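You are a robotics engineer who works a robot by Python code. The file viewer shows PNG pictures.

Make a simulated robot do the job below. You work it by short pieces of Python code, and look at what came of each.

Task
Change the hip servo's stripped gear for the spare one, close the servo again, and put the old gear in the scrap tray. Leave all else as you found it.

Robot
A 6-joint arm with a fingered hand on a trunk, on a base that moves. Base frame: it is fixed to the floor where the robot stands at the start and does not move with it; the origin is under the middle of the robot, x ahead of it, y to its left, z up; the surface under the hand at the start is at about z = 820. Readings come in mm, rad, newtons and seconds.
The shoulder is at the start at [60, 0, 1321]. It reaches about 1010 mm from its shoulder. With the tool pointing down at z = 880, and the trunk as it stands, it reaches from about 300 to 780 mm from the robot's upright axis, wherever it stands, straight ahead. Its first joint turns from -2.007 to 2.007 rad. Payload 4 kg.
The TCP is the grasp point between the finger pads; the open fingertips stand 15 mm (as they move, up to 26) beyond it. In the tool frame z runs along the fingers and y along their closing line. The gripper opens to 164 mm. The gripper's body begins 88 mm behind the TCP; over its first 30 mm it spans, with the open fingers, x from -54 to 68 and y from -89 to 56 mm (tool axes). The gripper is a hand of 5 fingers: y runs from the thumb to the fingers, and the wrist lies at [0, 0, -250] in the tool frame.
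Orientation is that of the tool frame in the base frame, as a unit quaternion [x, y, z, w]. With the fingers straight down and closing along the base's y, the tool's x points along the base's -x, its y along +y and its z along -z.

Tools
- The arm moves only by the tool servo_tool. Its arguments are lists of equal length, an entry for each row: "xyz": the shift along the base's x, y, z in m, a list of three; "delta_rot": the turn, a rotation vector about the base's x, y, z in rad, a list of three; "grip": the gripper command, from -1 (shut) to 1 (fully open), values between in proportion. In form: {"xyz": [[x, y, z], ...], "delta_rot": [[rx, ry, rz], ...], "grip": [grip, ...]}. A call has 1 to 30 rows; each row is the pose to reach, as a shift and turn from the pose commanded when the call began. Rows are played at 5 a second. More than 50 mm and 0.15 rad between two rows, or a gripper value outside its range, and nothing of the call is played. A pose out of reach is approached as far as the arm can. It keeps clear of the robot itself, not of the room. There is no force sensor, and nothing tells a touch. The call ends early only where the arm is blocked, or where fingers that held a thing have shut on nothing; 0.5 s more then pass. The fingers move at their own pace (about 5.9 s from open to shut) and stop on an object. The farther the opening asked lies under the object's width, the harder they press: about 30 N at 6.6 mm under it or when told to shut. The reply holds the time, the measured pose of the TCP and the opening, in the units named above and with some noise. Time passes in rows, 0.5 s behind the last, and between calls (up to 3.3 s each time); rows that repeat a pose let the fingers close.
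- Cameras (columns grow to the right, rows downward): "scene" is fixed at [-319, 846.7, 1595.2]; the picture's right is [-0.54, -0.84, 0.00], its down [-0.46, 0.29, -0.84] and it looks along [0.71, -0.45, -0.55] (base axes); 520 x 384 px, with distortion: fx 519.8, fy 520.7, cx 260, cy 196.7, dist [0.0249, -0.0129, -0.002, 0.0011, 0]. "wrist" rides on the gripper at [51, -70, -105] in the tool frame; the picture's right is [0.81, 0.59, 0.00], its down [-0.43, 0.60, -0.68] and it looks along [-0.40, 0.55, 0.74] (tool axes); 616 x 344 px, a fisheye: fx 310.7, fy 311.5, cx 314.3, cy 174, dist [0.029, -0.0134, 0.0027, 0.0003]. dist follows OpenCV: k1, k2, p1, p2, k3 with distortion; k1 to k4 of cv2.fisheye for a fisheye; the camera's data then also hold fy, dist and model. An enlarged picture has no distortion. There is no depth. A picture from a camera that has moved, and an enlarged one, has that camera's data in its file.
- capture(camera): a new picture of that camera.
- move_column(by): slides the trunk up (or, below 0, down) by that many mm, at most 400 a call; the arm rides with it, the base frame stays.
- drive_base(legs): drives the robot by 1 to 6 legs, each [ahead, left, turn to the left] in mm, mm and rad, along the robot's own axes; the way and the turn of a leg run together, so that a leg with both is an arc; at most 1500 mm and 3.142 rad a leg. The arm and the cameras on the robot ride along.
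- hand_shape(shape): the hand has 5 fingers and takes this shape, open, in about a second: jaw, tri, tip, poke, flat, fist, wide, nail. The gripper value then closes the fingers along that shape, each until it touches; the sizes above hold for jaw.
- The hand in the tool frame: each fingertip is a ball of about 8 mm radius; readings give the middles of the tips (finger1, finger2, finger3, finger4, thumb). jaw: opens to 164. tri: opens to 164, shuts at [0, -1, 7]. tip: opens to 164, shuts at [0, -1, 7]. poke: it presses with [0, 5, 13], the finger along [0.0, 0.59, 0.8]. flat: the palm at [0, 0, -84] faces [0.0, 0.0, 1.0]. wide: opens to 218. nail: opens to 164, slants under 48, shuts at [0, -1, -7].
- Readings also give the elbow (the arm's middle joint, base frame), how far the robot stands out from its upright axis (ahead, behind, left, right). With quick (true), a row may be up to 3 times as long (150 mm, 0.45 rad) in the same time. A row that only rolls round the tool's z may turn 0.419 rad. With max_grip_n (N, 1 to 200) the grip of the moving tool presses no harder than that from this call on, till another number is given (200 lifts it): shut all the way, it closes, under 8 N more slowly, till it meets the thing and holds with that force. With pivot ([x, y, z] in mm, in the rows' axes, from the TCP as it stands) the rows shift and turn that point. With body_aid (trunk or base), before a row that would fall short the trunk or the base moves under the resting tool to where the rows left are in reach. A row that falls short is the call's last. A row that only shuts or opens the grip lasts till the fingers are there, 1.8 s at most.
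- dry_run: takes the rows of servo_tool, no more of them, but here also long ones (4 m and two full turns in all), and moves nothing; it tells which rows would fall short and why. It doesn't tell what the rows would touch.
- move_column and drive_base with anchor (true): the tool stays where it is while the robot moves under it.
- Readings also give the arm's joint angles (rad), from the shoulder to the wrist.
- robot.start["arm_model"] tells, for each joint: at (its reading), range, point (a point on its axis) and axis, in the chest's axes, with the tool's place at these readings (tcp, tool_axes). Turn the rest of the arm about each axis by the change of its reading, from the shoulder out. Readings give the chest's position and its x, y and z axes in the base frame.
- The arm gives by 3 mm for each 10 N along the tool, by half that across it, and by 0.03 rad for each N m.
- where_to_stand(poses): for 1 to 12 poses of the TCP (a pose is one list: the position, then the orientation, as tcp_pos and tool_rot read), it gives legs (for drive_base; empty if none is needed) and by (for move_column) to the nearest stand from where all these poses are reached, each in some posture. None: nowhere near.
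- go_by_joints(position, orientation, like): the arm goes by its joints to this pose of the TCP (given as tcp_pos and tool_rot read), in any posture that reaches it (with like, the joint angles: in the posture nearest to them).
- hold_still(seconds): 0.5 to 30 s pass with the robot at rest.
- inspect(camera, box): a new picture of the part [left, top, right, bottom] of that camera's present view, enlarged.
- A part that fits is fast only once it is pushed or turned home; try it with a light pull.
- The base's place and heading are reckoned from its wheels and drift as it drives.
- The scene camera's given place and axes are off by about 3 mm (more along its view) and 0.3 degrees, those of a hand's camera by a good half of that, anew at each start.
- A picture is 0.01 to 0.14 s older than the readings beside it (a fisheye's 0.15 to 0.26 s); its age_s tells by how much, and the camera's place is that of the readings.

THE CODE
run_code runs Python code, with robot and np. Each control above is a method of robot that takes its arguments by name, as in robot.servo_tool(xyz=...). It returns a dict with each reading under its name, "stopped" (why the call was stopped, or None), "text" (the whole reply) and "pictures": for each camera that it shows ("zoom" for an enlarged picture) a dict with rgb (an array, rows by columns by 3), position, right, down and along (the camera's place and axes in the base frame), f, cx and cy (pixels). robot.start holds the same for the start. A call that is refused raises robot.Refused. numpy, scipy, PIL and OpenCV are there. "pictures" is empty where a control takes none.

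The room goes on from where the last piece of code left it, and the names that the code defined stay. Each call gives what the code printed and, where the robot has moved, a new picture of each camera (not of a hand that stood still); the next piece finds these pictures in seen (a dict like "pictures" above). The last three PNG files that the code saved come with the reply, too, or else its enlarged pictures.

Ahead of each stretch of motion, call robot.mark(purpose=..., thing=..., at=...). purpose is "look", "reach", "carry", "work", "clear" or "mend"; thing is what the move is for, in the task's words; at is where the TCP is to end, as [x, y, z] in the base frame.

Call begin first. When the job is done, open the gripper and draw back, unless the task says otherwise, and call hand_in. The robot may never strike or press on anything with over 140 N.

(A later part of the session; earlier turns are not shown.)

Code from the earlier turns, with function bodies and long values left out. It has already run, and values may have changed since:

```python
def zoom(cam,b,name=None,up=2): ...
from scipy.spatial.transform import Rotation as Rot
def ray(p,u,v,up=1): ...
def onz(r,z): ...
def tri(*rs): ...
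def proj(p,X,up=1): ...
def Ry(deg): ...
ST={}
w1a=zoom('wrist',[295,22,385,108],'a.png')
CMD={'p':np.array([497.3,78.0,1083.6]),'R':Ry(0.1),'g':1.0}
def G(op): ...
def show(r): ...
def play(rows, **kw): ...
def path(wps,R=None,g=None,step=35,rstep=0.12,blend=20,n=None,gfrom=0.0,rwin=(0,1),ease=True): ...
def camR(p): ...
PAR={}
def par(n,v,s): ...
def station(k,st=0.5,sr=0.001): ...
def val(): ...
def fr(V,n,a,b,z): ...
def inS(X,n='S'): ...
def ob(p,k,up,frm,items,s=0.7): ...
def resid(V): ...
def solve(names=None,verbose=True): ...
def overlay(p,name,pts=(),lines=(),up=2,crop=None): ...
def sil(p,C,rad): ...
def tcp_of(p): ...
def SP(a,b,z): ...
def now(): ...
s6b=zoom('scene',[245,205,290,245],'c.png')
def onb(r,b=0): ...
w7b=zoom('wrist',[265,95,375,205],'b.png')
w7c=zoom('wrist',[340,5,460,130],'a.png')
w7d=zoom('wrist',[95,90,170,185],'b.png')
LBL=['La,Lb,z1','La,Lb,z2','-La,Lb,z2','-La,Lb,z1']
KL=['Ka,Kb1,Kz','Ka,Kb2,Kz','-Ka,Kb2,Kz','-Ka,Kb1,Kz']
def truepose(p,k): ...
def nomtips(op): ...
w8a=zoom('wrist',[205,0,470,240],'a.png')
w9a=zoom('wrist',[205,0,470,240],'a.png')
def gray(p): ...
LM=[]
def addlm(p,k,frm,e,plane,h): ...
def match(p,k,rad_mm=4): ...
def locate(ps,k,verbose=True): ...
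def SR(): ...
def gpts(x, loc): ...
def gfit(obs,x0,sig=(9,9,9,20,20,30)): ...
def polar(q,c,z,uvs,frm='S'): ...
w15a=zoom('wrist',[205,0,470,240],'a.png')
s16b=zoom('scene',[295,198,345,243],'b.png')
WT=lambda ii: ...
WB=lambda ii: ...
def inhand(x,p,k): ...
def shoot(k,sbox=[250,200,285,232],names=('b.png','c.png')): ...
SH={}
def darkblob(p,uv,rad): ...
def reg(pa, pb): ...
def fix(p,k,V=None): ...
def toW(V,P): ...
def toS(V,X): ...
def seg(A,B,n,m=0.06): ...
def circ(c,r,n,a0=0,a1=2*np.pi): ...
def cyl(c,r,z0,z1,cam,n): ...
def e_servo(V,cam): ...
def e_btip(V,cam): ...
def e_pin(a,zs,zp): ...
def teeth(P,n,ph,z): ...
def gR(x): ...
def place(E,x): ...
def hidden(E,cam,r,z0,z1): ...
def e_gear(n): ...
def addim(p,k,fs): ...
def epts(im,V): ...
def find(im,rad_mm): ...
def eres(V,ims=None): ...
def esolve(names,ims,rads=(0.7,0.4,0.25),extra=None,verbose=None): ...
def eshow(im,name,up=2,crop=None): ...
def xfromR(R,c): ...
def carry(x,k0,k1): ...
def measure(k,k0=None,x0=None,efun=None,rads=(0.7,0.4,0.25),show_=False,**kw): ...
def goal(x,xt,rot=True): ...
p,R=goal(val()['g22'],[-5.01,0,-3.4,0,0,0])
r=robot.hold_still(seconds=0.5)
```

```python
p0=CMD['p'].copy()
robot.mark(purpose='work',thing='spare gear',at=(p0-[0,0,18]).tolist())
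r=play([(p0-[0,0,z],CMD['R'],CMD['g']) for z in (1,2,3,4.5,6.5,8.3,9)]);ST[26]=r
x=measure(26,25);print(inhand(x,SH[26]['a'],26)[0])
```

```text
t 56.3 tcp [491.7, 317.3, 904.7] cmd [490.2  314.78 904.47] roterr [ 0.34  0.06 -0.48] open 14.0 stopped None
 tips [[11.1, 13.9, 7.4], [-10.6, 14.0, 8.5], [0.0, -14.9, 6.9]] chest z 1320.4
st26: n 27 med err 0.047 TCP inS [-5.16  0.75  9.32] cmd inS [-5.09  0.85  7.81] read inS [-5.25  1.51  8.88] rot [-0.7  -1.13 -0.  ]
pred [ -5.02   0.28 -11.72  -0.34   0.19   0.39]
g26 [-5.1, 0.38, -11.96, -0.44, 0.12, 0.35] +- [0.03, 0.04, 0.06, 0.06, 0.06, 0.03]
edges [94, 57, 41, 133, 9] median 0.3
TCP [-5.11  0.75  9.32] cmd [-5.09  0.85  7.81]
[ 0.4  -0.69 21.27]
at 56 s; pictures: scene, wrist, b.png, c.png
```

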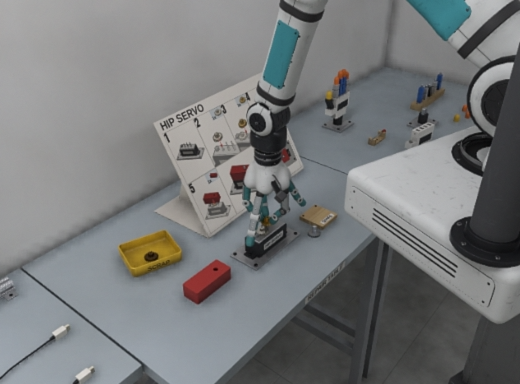

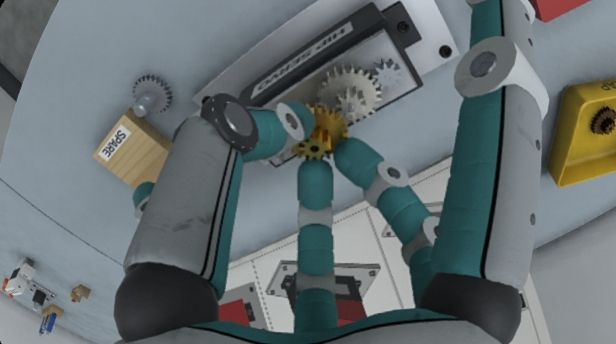

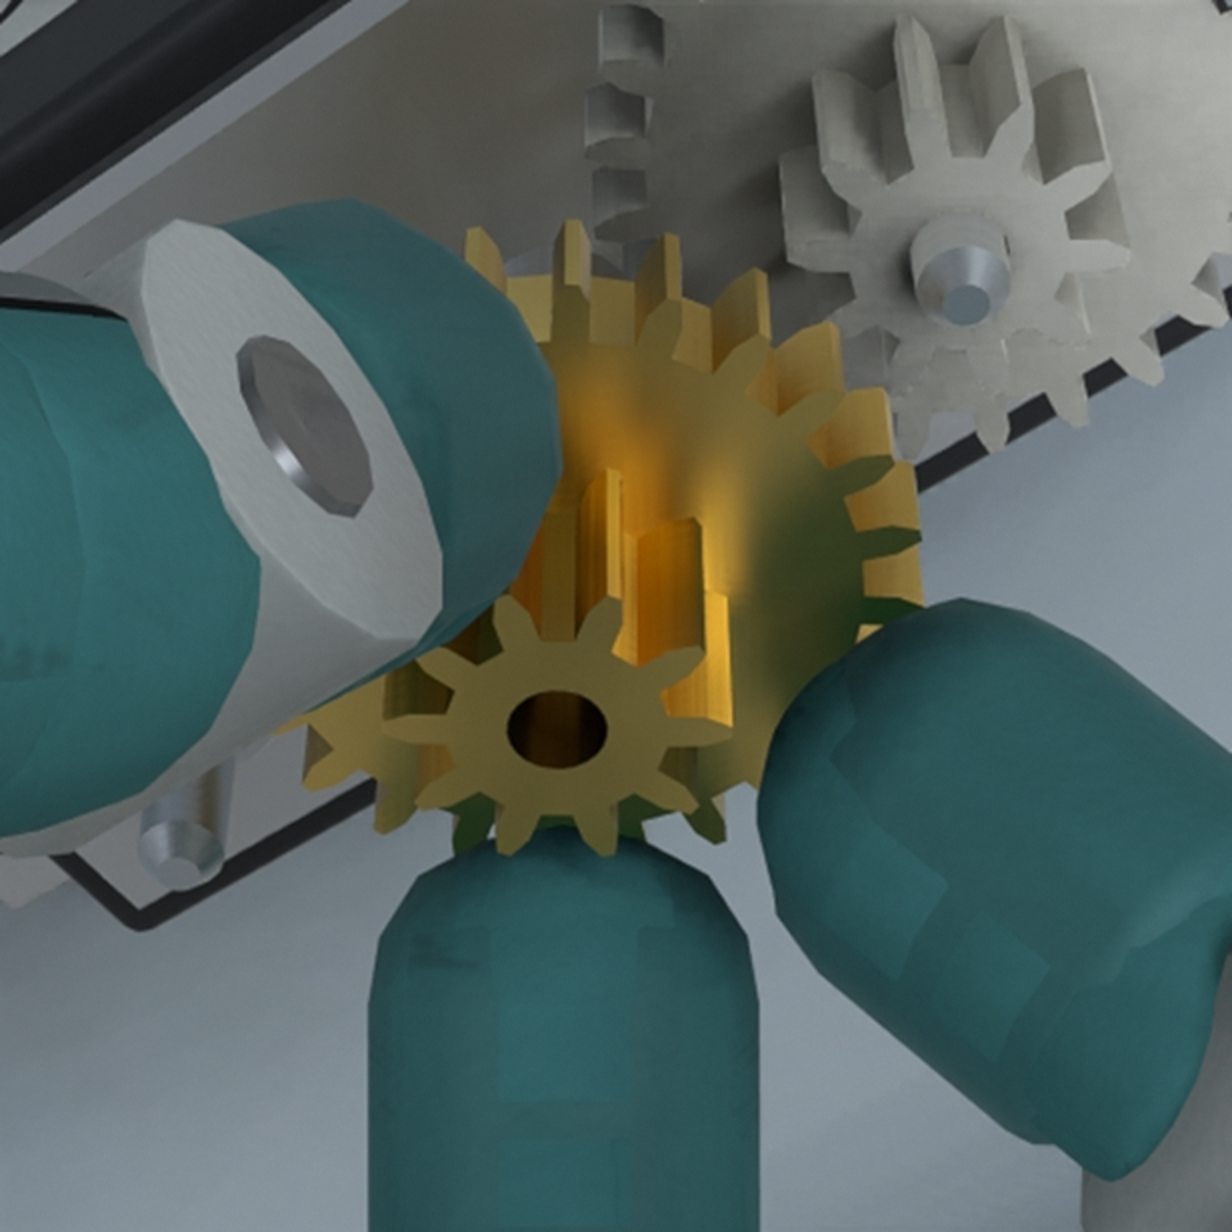

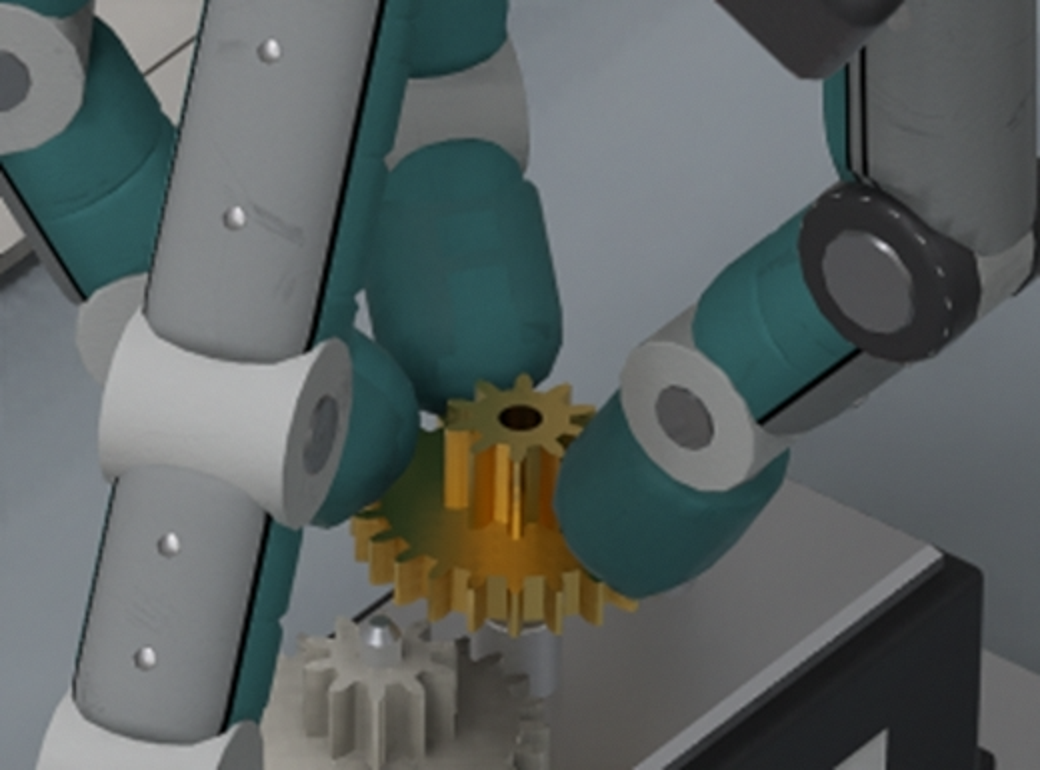

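```python
p0=CMD['p']+SR()@[0.05,-0.2,0]
r=play([(p0-[0,0,z],CMD['R'],CMD['g']) for z in (1.2,2.4,4,6,7.8,9,9.7,9.8)]);ST[27]=r
x=measure(27,25,sbox=[250,208,285,240]);print(inhand(x,SH[27]['a'],27)[0])
par('g7',[-5,0,-21,0,0,0],3);esolve(['g7'],[dict(p=p,k=k,fs=[e_gear('g7')]) for p,k in((w7b,7),(w7c,7),(s6b,'s'))])
```

```text
t 58.0 tcp [491.6, 316.7, 898.0] cmd [490.   314.76 894.67] roterr [ 0.37 -0.1  -0.48] open 14.1 stopped None
 tips [[9.9, 12.7, 7.0], [-10.2, 13.1, 7.8], [0.0, -14.9, 6.9]] chest z 1320.4
st27: n 26 med err 0.05 TCP inS [-5.45  1.01  0.1 ] cmd inS [-5.04  0.65 -1.99] read inS [-5.66  1.76  0.49] rot [-0.65 -1.21 -0.02]
pred [ -5.3    0.57 -20.95  -0.35   0.09   0.41]
g27 [-5.13, 0.27, -20.97, -0.43, -0.25, -0.11] +- [0.03, 0.03, 0.03, 0.05, 0.05, 0.03]
edges [89, 56, 37, 123, 69] median 0.32
TCP [-5.39  1.03  0.11] cmd [-5.04  0.65 -1.99]
[ 0.63 -1.1  21.06]
g7 [-4.99, -0.04, -20.84, -0.1, 0.1, 0.02] +- [0.01, 0.01, 0.02, 0.05, 0.04, 0.03]
edges [68, 92, 91] median 0.53
at 58 s; pictures: scene, wrist, b.png, c.png
```

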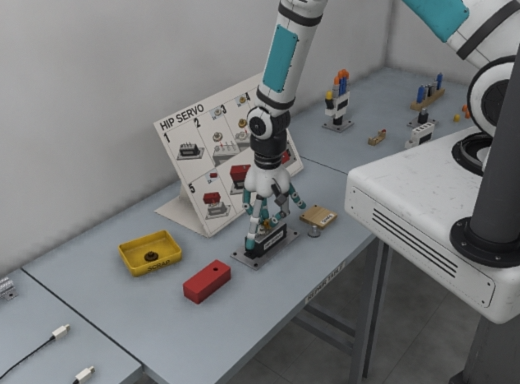

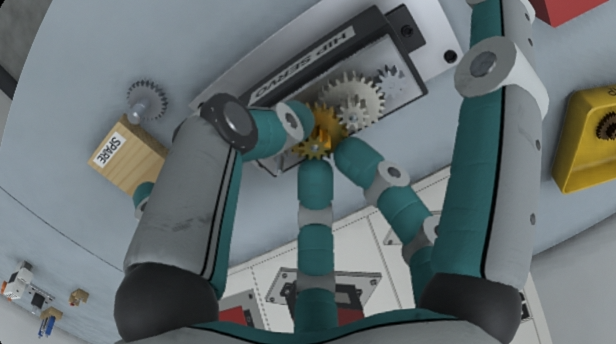

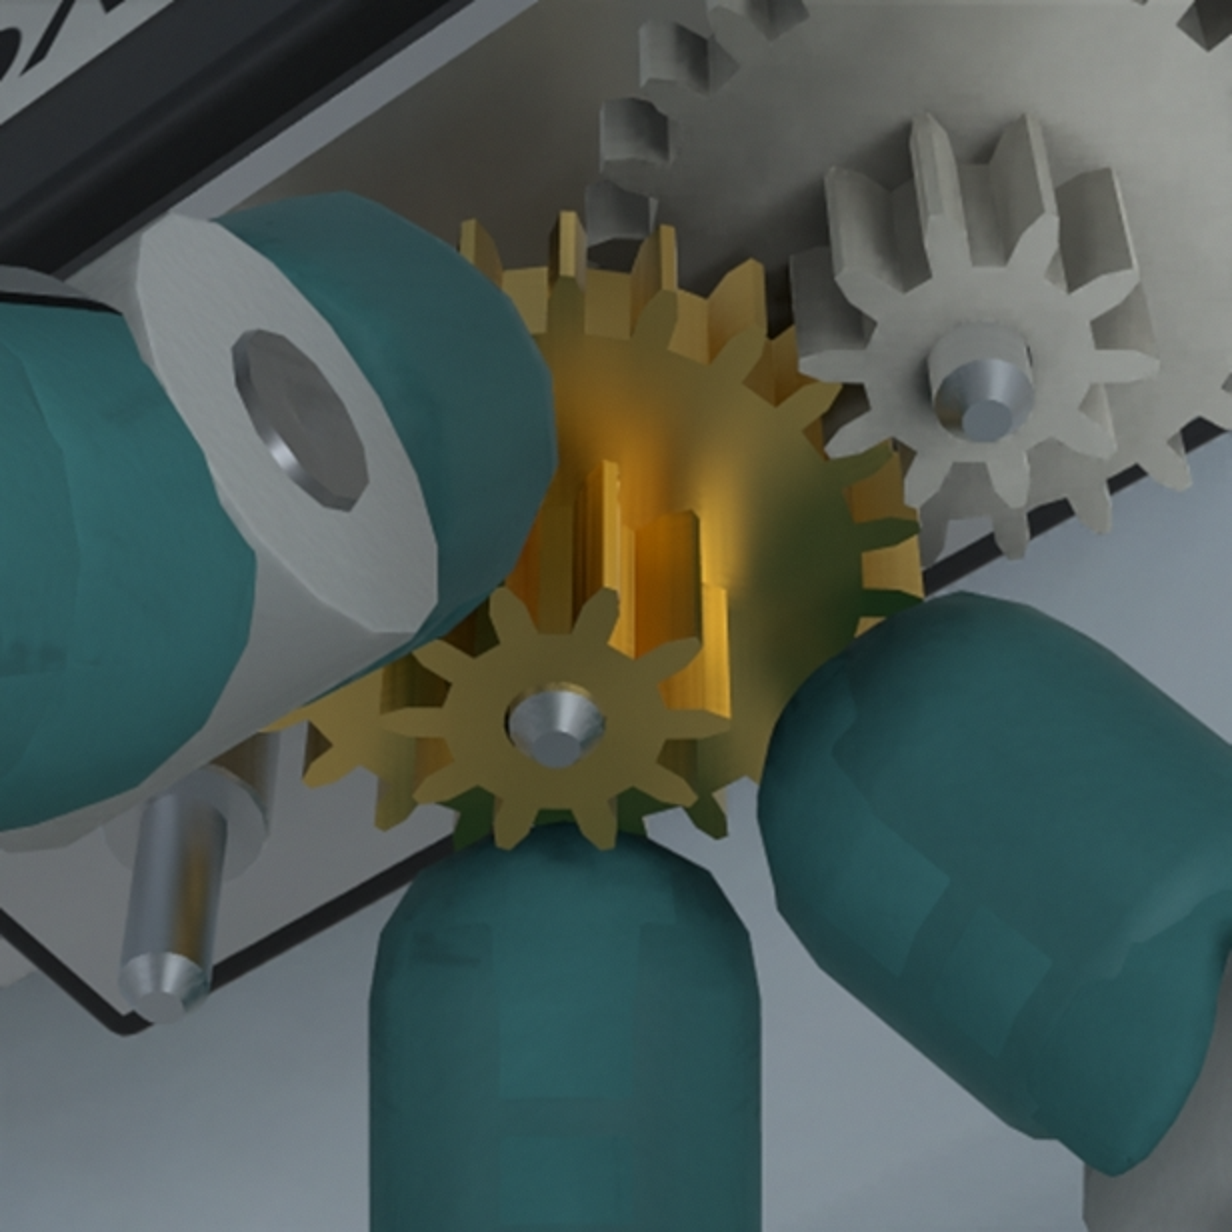

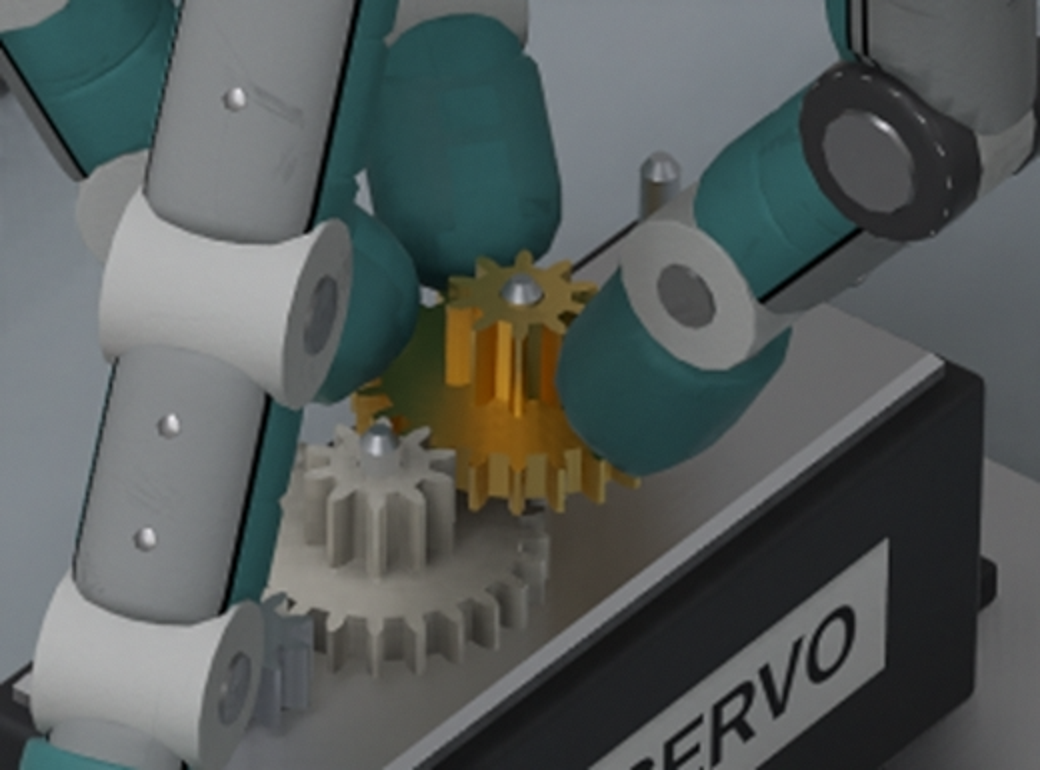

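```python
YAW=np.degrees(val()['Syaw'])-90
par('GO',[25.9,3.6,5.0,1.6],0.3)
def e_out(n):
    def f(V,cam):
        x=V[n];c=gR(x).T@(cam-x[:3]);Ht,r1,r2,cf=V['GO'];W=teeth(V['GW'],24,7.5,V['GW'][6])
        E=np.vstack([circ([0,0,Ht],r1,24),cyl([0,0],r2,7,Ht-cf,c,10),W]);f.hid=np.r_[np.zeros(44,bool),hidden(W,c,5.2,5,Ht)]
        return place(E,x)
    return f
par('o7',[-26.5,0,-14.4,0,0,0],3);esolve(['o7','GO'],[dict(p=p,k=k,fs=[e_out('o7')]) for p,k in((w7b,7),(s6b,'s'))])
par('o17',[-109.2,-62.6,-78.1,0,0,0],3);esolve(['o17'],[dict(p=p,k=k,fs=[e_out('o17')]) for p,k in((SH[25]['c'],25),(s16b,'s'))])
xo=val()['o17']
robot.mark(purpose='clear',thing='spare gear',at=(CMD['p']+[0,0,28]).tolist())
rows=[(CMD['p']+[0,0,1.2],CMD['R'],G(25)),(CMD['p']+[0,0,1.2],CMD['R'],G(26))]+[(CMD['p']+[0,0,z],CMD['R'],G(26)) for z in (5,14,28)]
r=play(rows)
tg=SP(xo[0]+0.4,xo[1],xo[2]+21.9)
robot.mark(purpose='reach',thing='output gear',at=tg.tolist())
rows=path([SP(-15,-6,34),SP(xo[0]+3,xo[1]+2,30),tg+[0,0,35],tg+[0,0,4]],R=Ry(YAW),step=24,blend=25,rwin=(0,0.6))
rows+=[(tg+[0,0,z],Ry(YAW),CMD['g']) for z in (1.2,0.15,0)]
r=play(rows);ST[28]=r
def shoot2(k):
    a=zoom('wrist',[205,0,470,240]);b=zoom('wrist',[265,85,375,195],'b.png');c=zoom('wrist',[520,50,616,200]);d=zoom('wrist',[225,165,310,270]);e=zoom('wrist',[365,110,460,230]);s=zoom('scene',[295,212,330,244],'c.png')
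    locate([a,b,c,d,e],k);SH[k]=dict(a=a,b=b,c=c,d=d,e=e,s=s);return SH[k]
h=shoot2(28);zoom('scene',[245,205,290,245],'a.png')
par('g28',xo,3);esolve(['g28'],[dict(p=h['b'],k=28,fs=[e_out('g28')])]);print(inhand(val()['g28'],h['a'],28))
```

```text
o7 [-26.38, -0.13, -14.39, -0.1, 0.12, 0.88] +- [0.01, 0.02, 0.02, 0.04, 0.04, 0.03]
GO [26.15, 3.79, 5.01, 1.6] +- [0.02, 0.01, 0.01, 0.3]
edges [101, 107] median 0.54
o17 [-109.07, -63.09, -78.0, -0.08, 0.12, 0.84] +- [0.02, 0.01, 0.02, 0.04, 0.04, 0.03]
edges [127, 115] median 0.78
t 59.9 tcp [492.3, 316.3, 923.1] cmd [490.   314.76 922.67] roterr [-0.01  0.17  0.09] open 26.1 stopped None
 tips [[11.7, 17.5, 6.7], [-12.3, 17.3, 7.7], [-0.1, -20.9, 6.2]] chest z 1320.3
t 63.1 tcp [463.5, 197.6, 841.2] cmd [462.9  196.15 840.55] roterr [ 0.19 -0.13 -0.18] open 26.1 stopped None
 tips [[11.7, 17.5, 6.7], [-12.3, 17.3, 7.7], [-0.1, -20.9, 6.2]] chest z 1321.1
st28: n 8 med err 0.054 TCP inS [-109.44  -63.24  -54.97] cmd inS [-108.67  -63.09  -56.1 ] read inS [-108.79  -62.54  -56.14] rot [ 0.15 -0.1  -0.26]
g28 [-109.29, -63.1, -78.52, -0.11, 0.12, 0.86] +- [0.03, 0.04, 0.07, 0.04, 0.04, 0.03]
edges [106] median 0.32
(array([ 0.1 ,  0.09, 23.54]), array([-0.,  0., -1.]), array([1.  , 0.01, 0.  ]))
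at 63 s; pictures: scene, wrist, b.png, c.png, a.png
```

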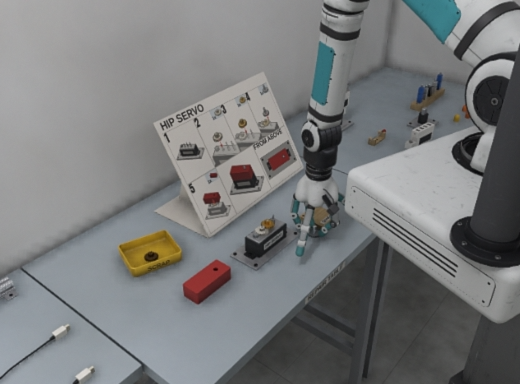

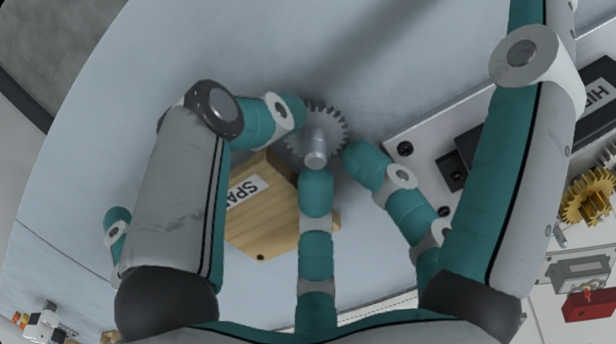

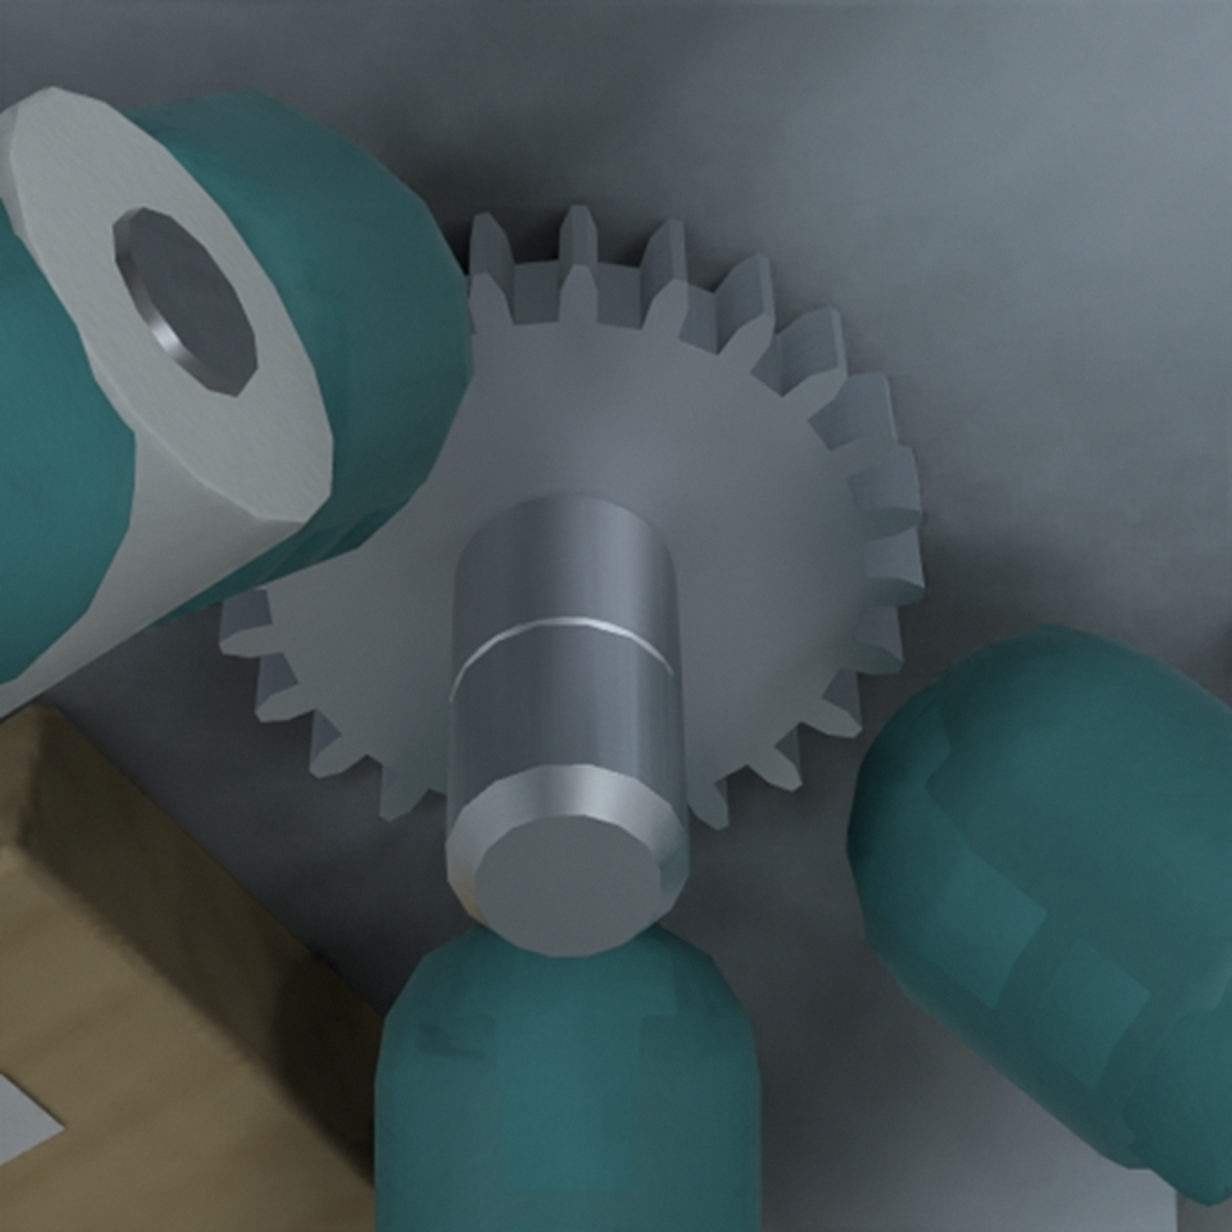

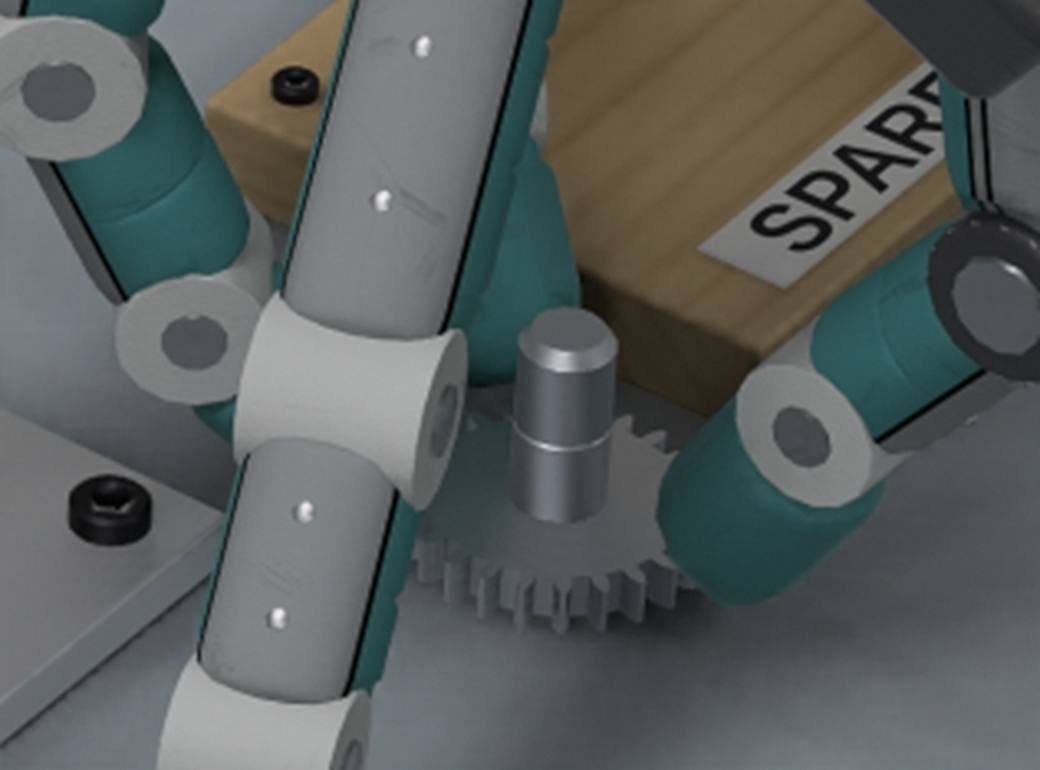

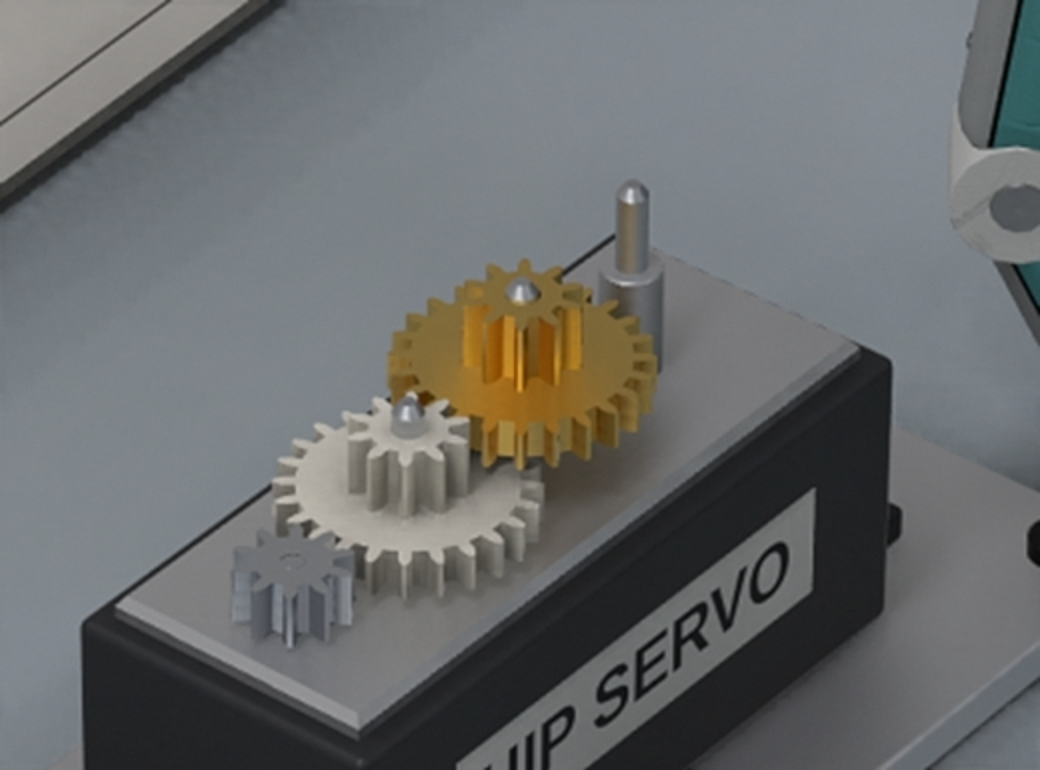

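```python
tg=CMD['p']+[0,0,-0.8]
r=play([(tg,CMD['R'],G(22)),(tg,CMD['R'],-1),(tg,CMD['R'],-1)],max_grip_n=8);ST[29]=r
h=shoot2(29)
par('g29',val()['g28']+[0,0,0.5,0,0,0],3);im=dict(p=h['b'],k=29,fs=[e_out('g29')]);im2=dict(p=h['s'],k='s',fs=[e_out('g29')]);esolve(['g29'],[im,im2],rads=(0.9,0.6,0.4,0.25));print(inhand(val()['g29'],h['a'],29));eshow(im,'b.png');eshow(im2,'c.png')
```

```text
t 65.4 tcp [463.9, 197.7, 841.3] cmd [462.9  196.15 839.75] roterr [ 0.19 -0.13 -0.18] open 4.7 stopped None
 tips [[6.4, 8.5, 7.2], [-6.9, 9.1, 7.3], [-0.1, -10.8, 6.6]] chest z 1321.1
st29: n 6 med err 0.032 TCP inS [-109.2   -62.97  -55.73] cmd inS [-108.67  -63.09  -56.9 ] read inS [-108.91  -62.11  -56.01] rot [ 0.15 -0.11 -0.25]
g29 [-109.48, -63.31, -78.47, -1.04, 1.54, -2.4] +- [0.03, 0.03, 0.04, 0.07, 0.06, 0.06]
edges [59, 37] median 0.85
(array([-0.33, -0.4 , 22.74]), array([-0.02,  0.03, -1.  ]), array([ 1.  , -0.05, -0.02]))
at 65 s; pictures: scene, wrist, b.png, c.png
```

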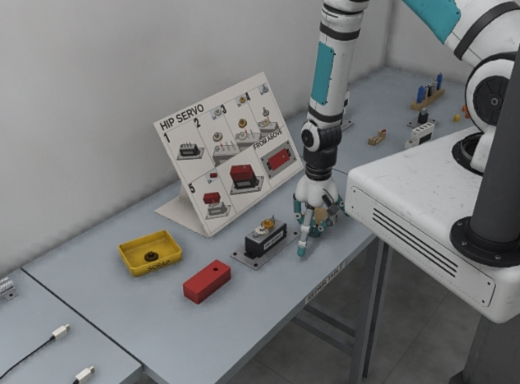

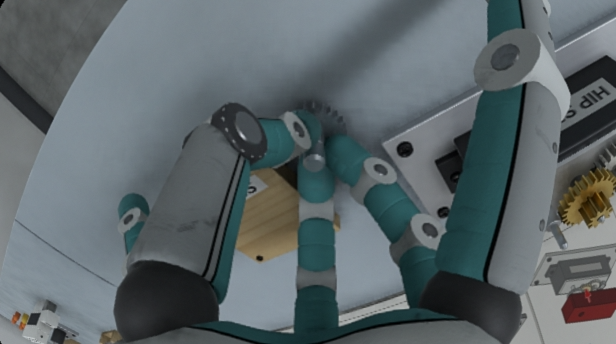

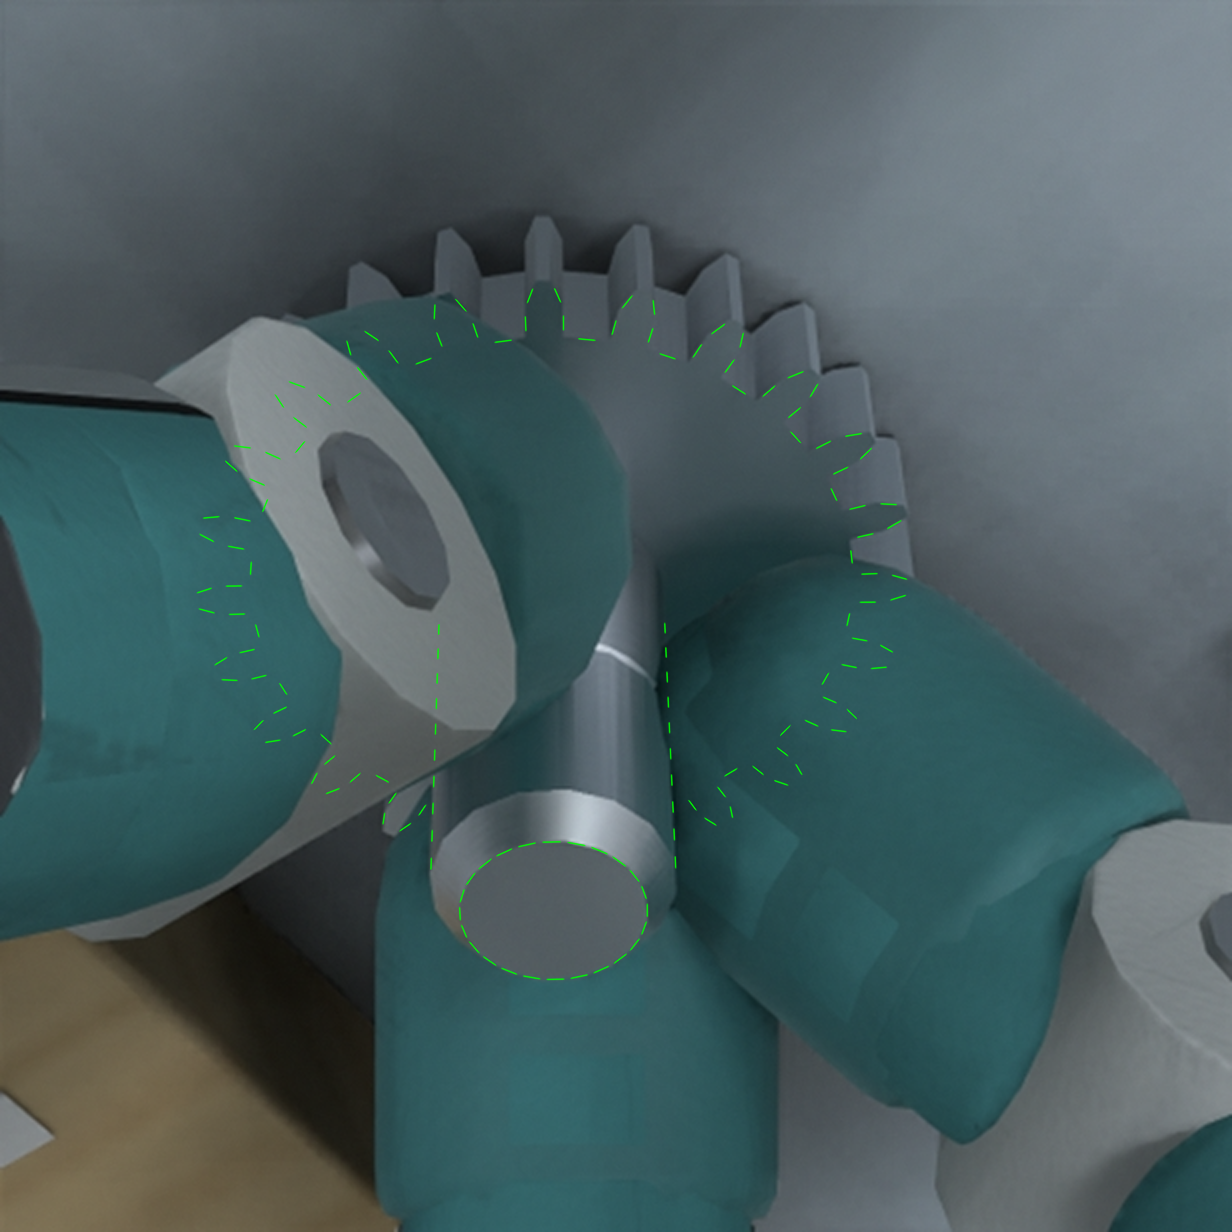

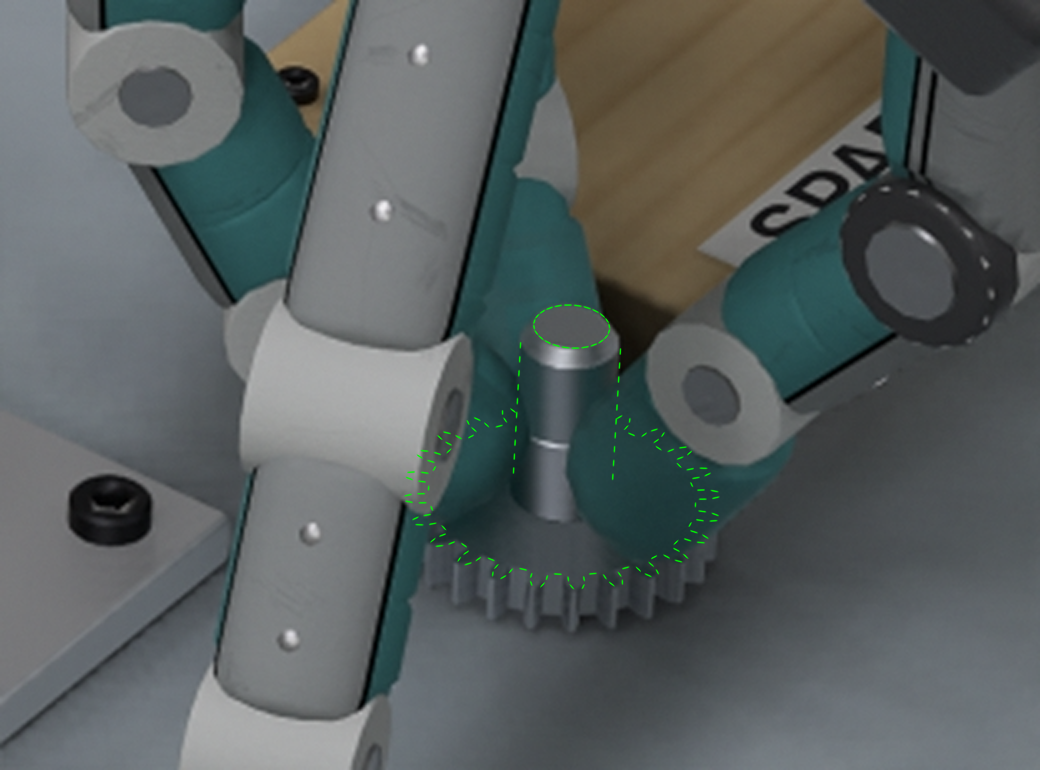

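```python
x=val()['g29'].copy();x[:3]+=[0.2,-0.2,0.5]
p,R=goal(x,[-26.7,0,0.6,0,0,0.3])
robot.mark(purpose='carry',thing='output gear',at=p.tolist())
p0=CMD['p'].copy()
rows=[(p0+[0,0,3],CMD['R'],CMD['g'])]+path([SP(-107,-62,25),SP(-60,-26,44),p+[0,0,20],p+[0,0,3]],R=R,step=20,blend=16,rwin=(0.15,0.8))
rows+=[(p+[0,0,z],R,CMD['g']) for z in (0.8,0.1,0)]
r=play(rows);ST[30]=r
x=measure(30,29,efun=e_out,rads=(1.0,0.8,0.6,0.4,0.25),sbox=[255,197,290,229],show_=True);print(inhand(x,SH[30]['a'],30))
```

```text
t 69.0 tcp [496.2, 297.3, 920.2] cmd [495.92 294.95 918.31] roterr [ 0.02 -0.11 -0.03] open 4.7 stopped None
 tips [[7.1, 8.0, 7.2], [-6.9, 9.1, 7.3], [0.2, -10.0, 6.7]] chest z 1320.9
st30: n 31 med err 0.041 TCP inS [-25.6   -1.55  22.65] cmd inS [-25.7   -0.1   21.65] read inS [-24.96  -1.53  22.57] rot [-0.58 -1.91 -2.77]
pred [-26.38  -1.33  -0.08   0.2    0.05   0.13]
g30 [-26.76, -1.17, 0.12, 1.66, -1.02, 2.65] +- [0.04, 0.04, 0.05, 0.07, 0.07, 0.07]
edges [100, 69, 28, 62, 35] median 0.31
TCP [-25.64  -1.5   22.7 ] cmd [-25.7   -0.1   21.65]
(array([-0.69, -0.26, 22.6 ]), array([ 0.01,  0.01, -1.  ]), array([ 1.  , -0.  ,  0.01]))
at 69 s; pictures: scene, wrist, b.png, c.png
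```

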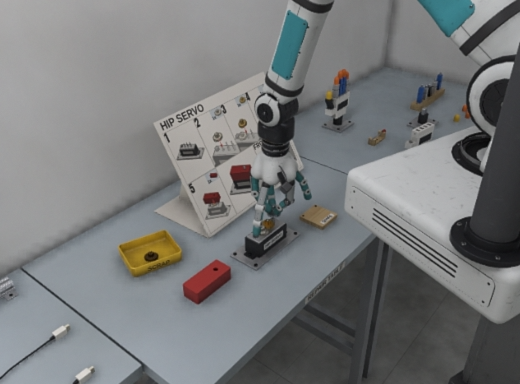

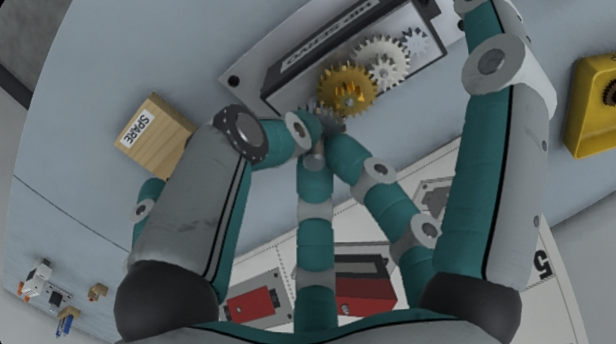

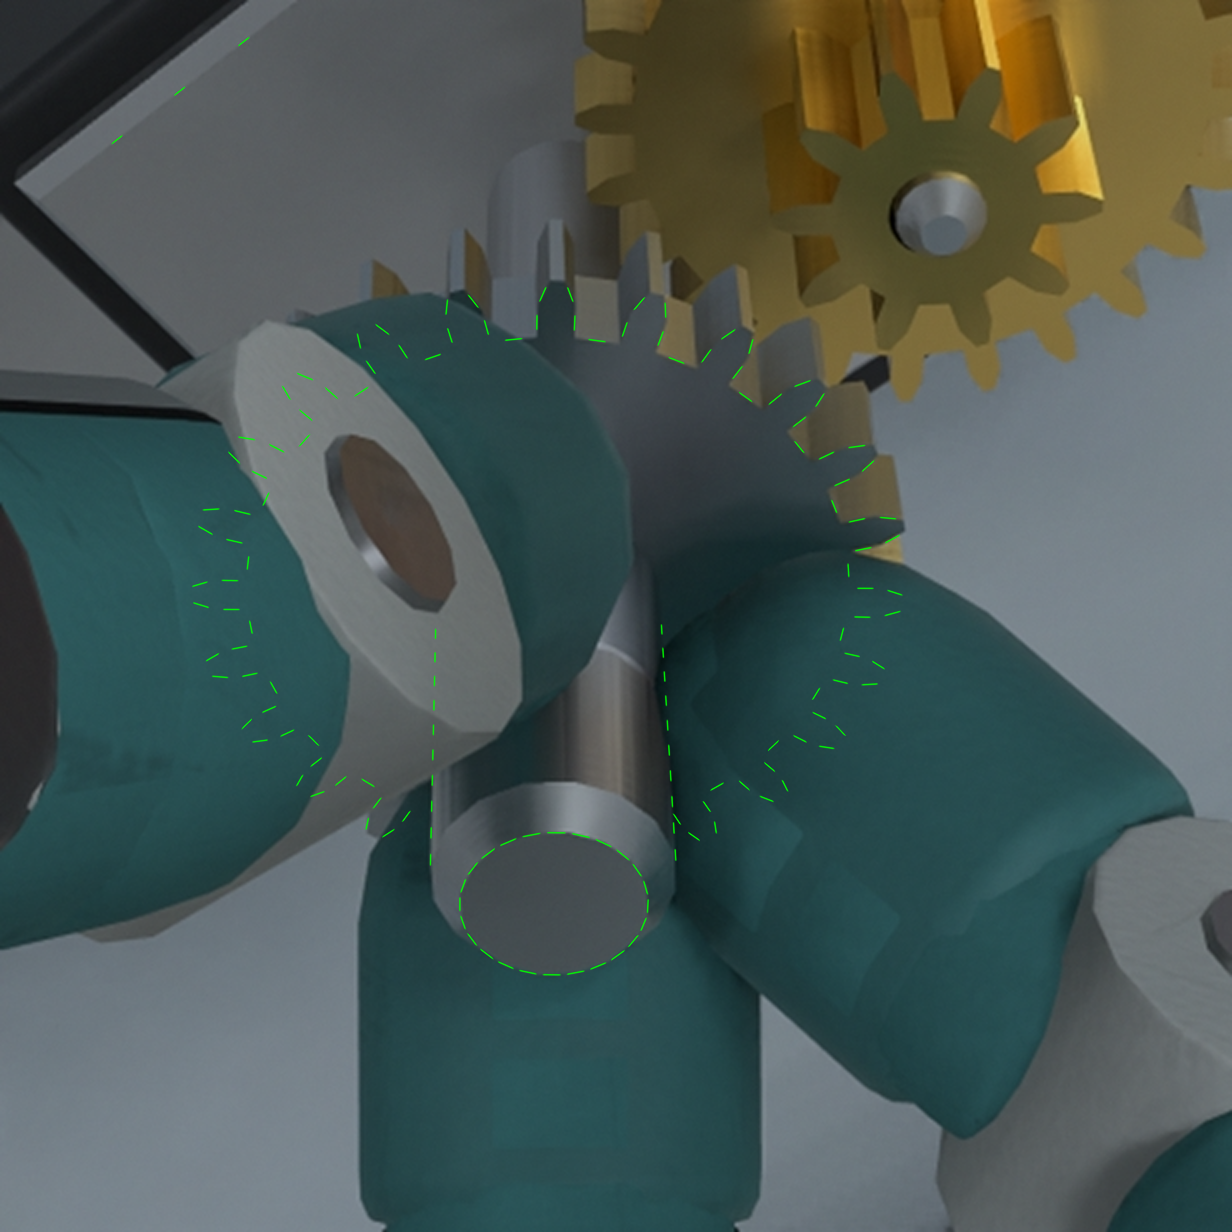

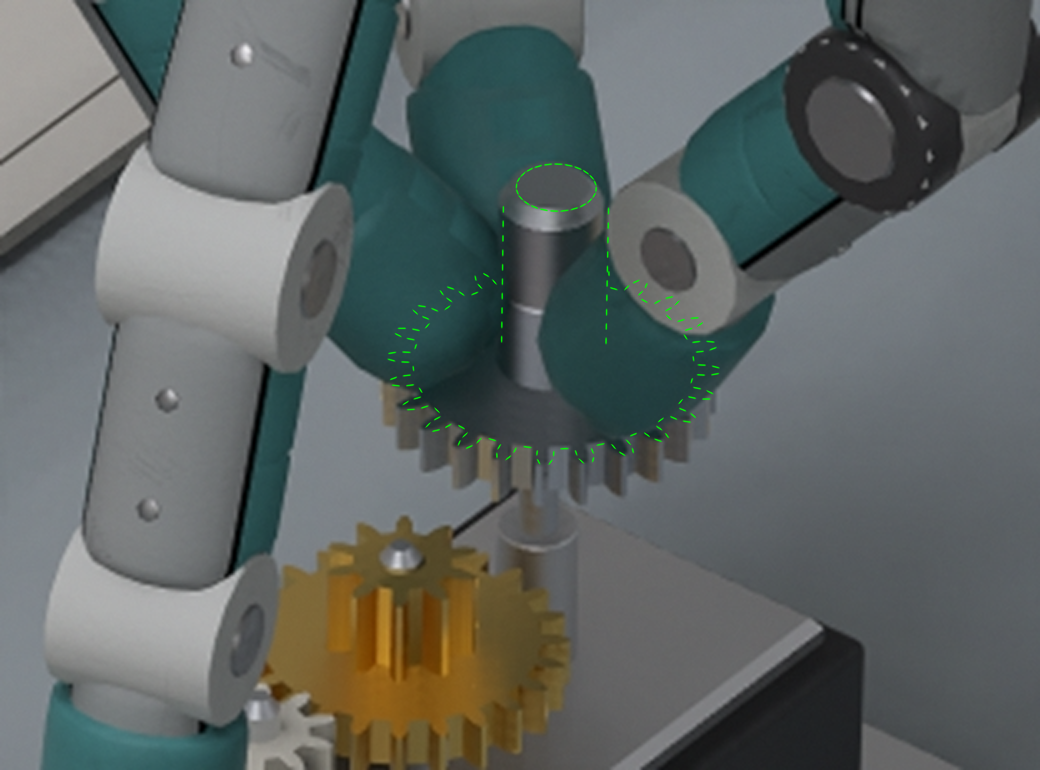

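```python
par('b30',[-5,0,-20.9,0,0,0],3);esolve(['b30'],[dict(p=SH[30][c],k=30,fs=[e_gear('b30')]) for c in 'bd'])
x=val()['g30'].copy();x[:2]+=[0.1,0.2]
p,R=goal(x,[-26.54,0,-0.7,0,0,0.0])
rows=path([p],R=R,n=2);rows+=[(p-[0,0,z],R,CMD['g']) for z in (0.05,0.1)]
r=play(rows);ST[31]=r
x=measure(31,30,efun=e_out,rads=(0.8,0.6,0.4,0.25),sbox=[255,197,290,229],show_=True);print(inhand(x,SH[31]['a'],31))
```

```text
b30 [-5.25, 0.06, -20.96, -0.08, 0.14, -0.33] +- [0.02, 0.04, 0.08, 0.04, 0.04, 0.02]
edges [105, 141] median 0.58
t 70.0 tcp [497.9, 296.1, 917.3] cmd [497.33 294.96 917.39] roterr [ 0.26 -0.01 -0.28] open 4.7 stopped None
 tips [[7.1, 8.0, 7.2], [-6.9, 9.1, 7.3], [0.2, -10.0, 6.7]] chest z 1320.9
st31: n 32 med err 0.043 TCP inS [-26.32   1.09  21.63] cmd inS [-26.14   1.24  20.73] read inS [-26.2    1.52  20.26] rot [ 0.91 -0.17 -0.35]
pred [-26.69   1.    -0.98  -0.27   0.07   0.27]
g31 [-26.9, 1.35, -1.74, -0.51, 0.26, 0.31] +- [0.04, 0.04, 0.07, 0.08, 0.07, 0.07]
edges [101, 72, 28, 63, 11] median 0.3
TCP [-26.34   1.1   21.52] cmd [-26.14   1.24  20.73]
(array([-0.9 ,  0.05, 23.25]), array([ 0.01,  0.01, -1.  ]), array([ 1.  , -0.  ,  0.01]))
at 70 s; pictures: scene, wrist, b.png, c.png
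```

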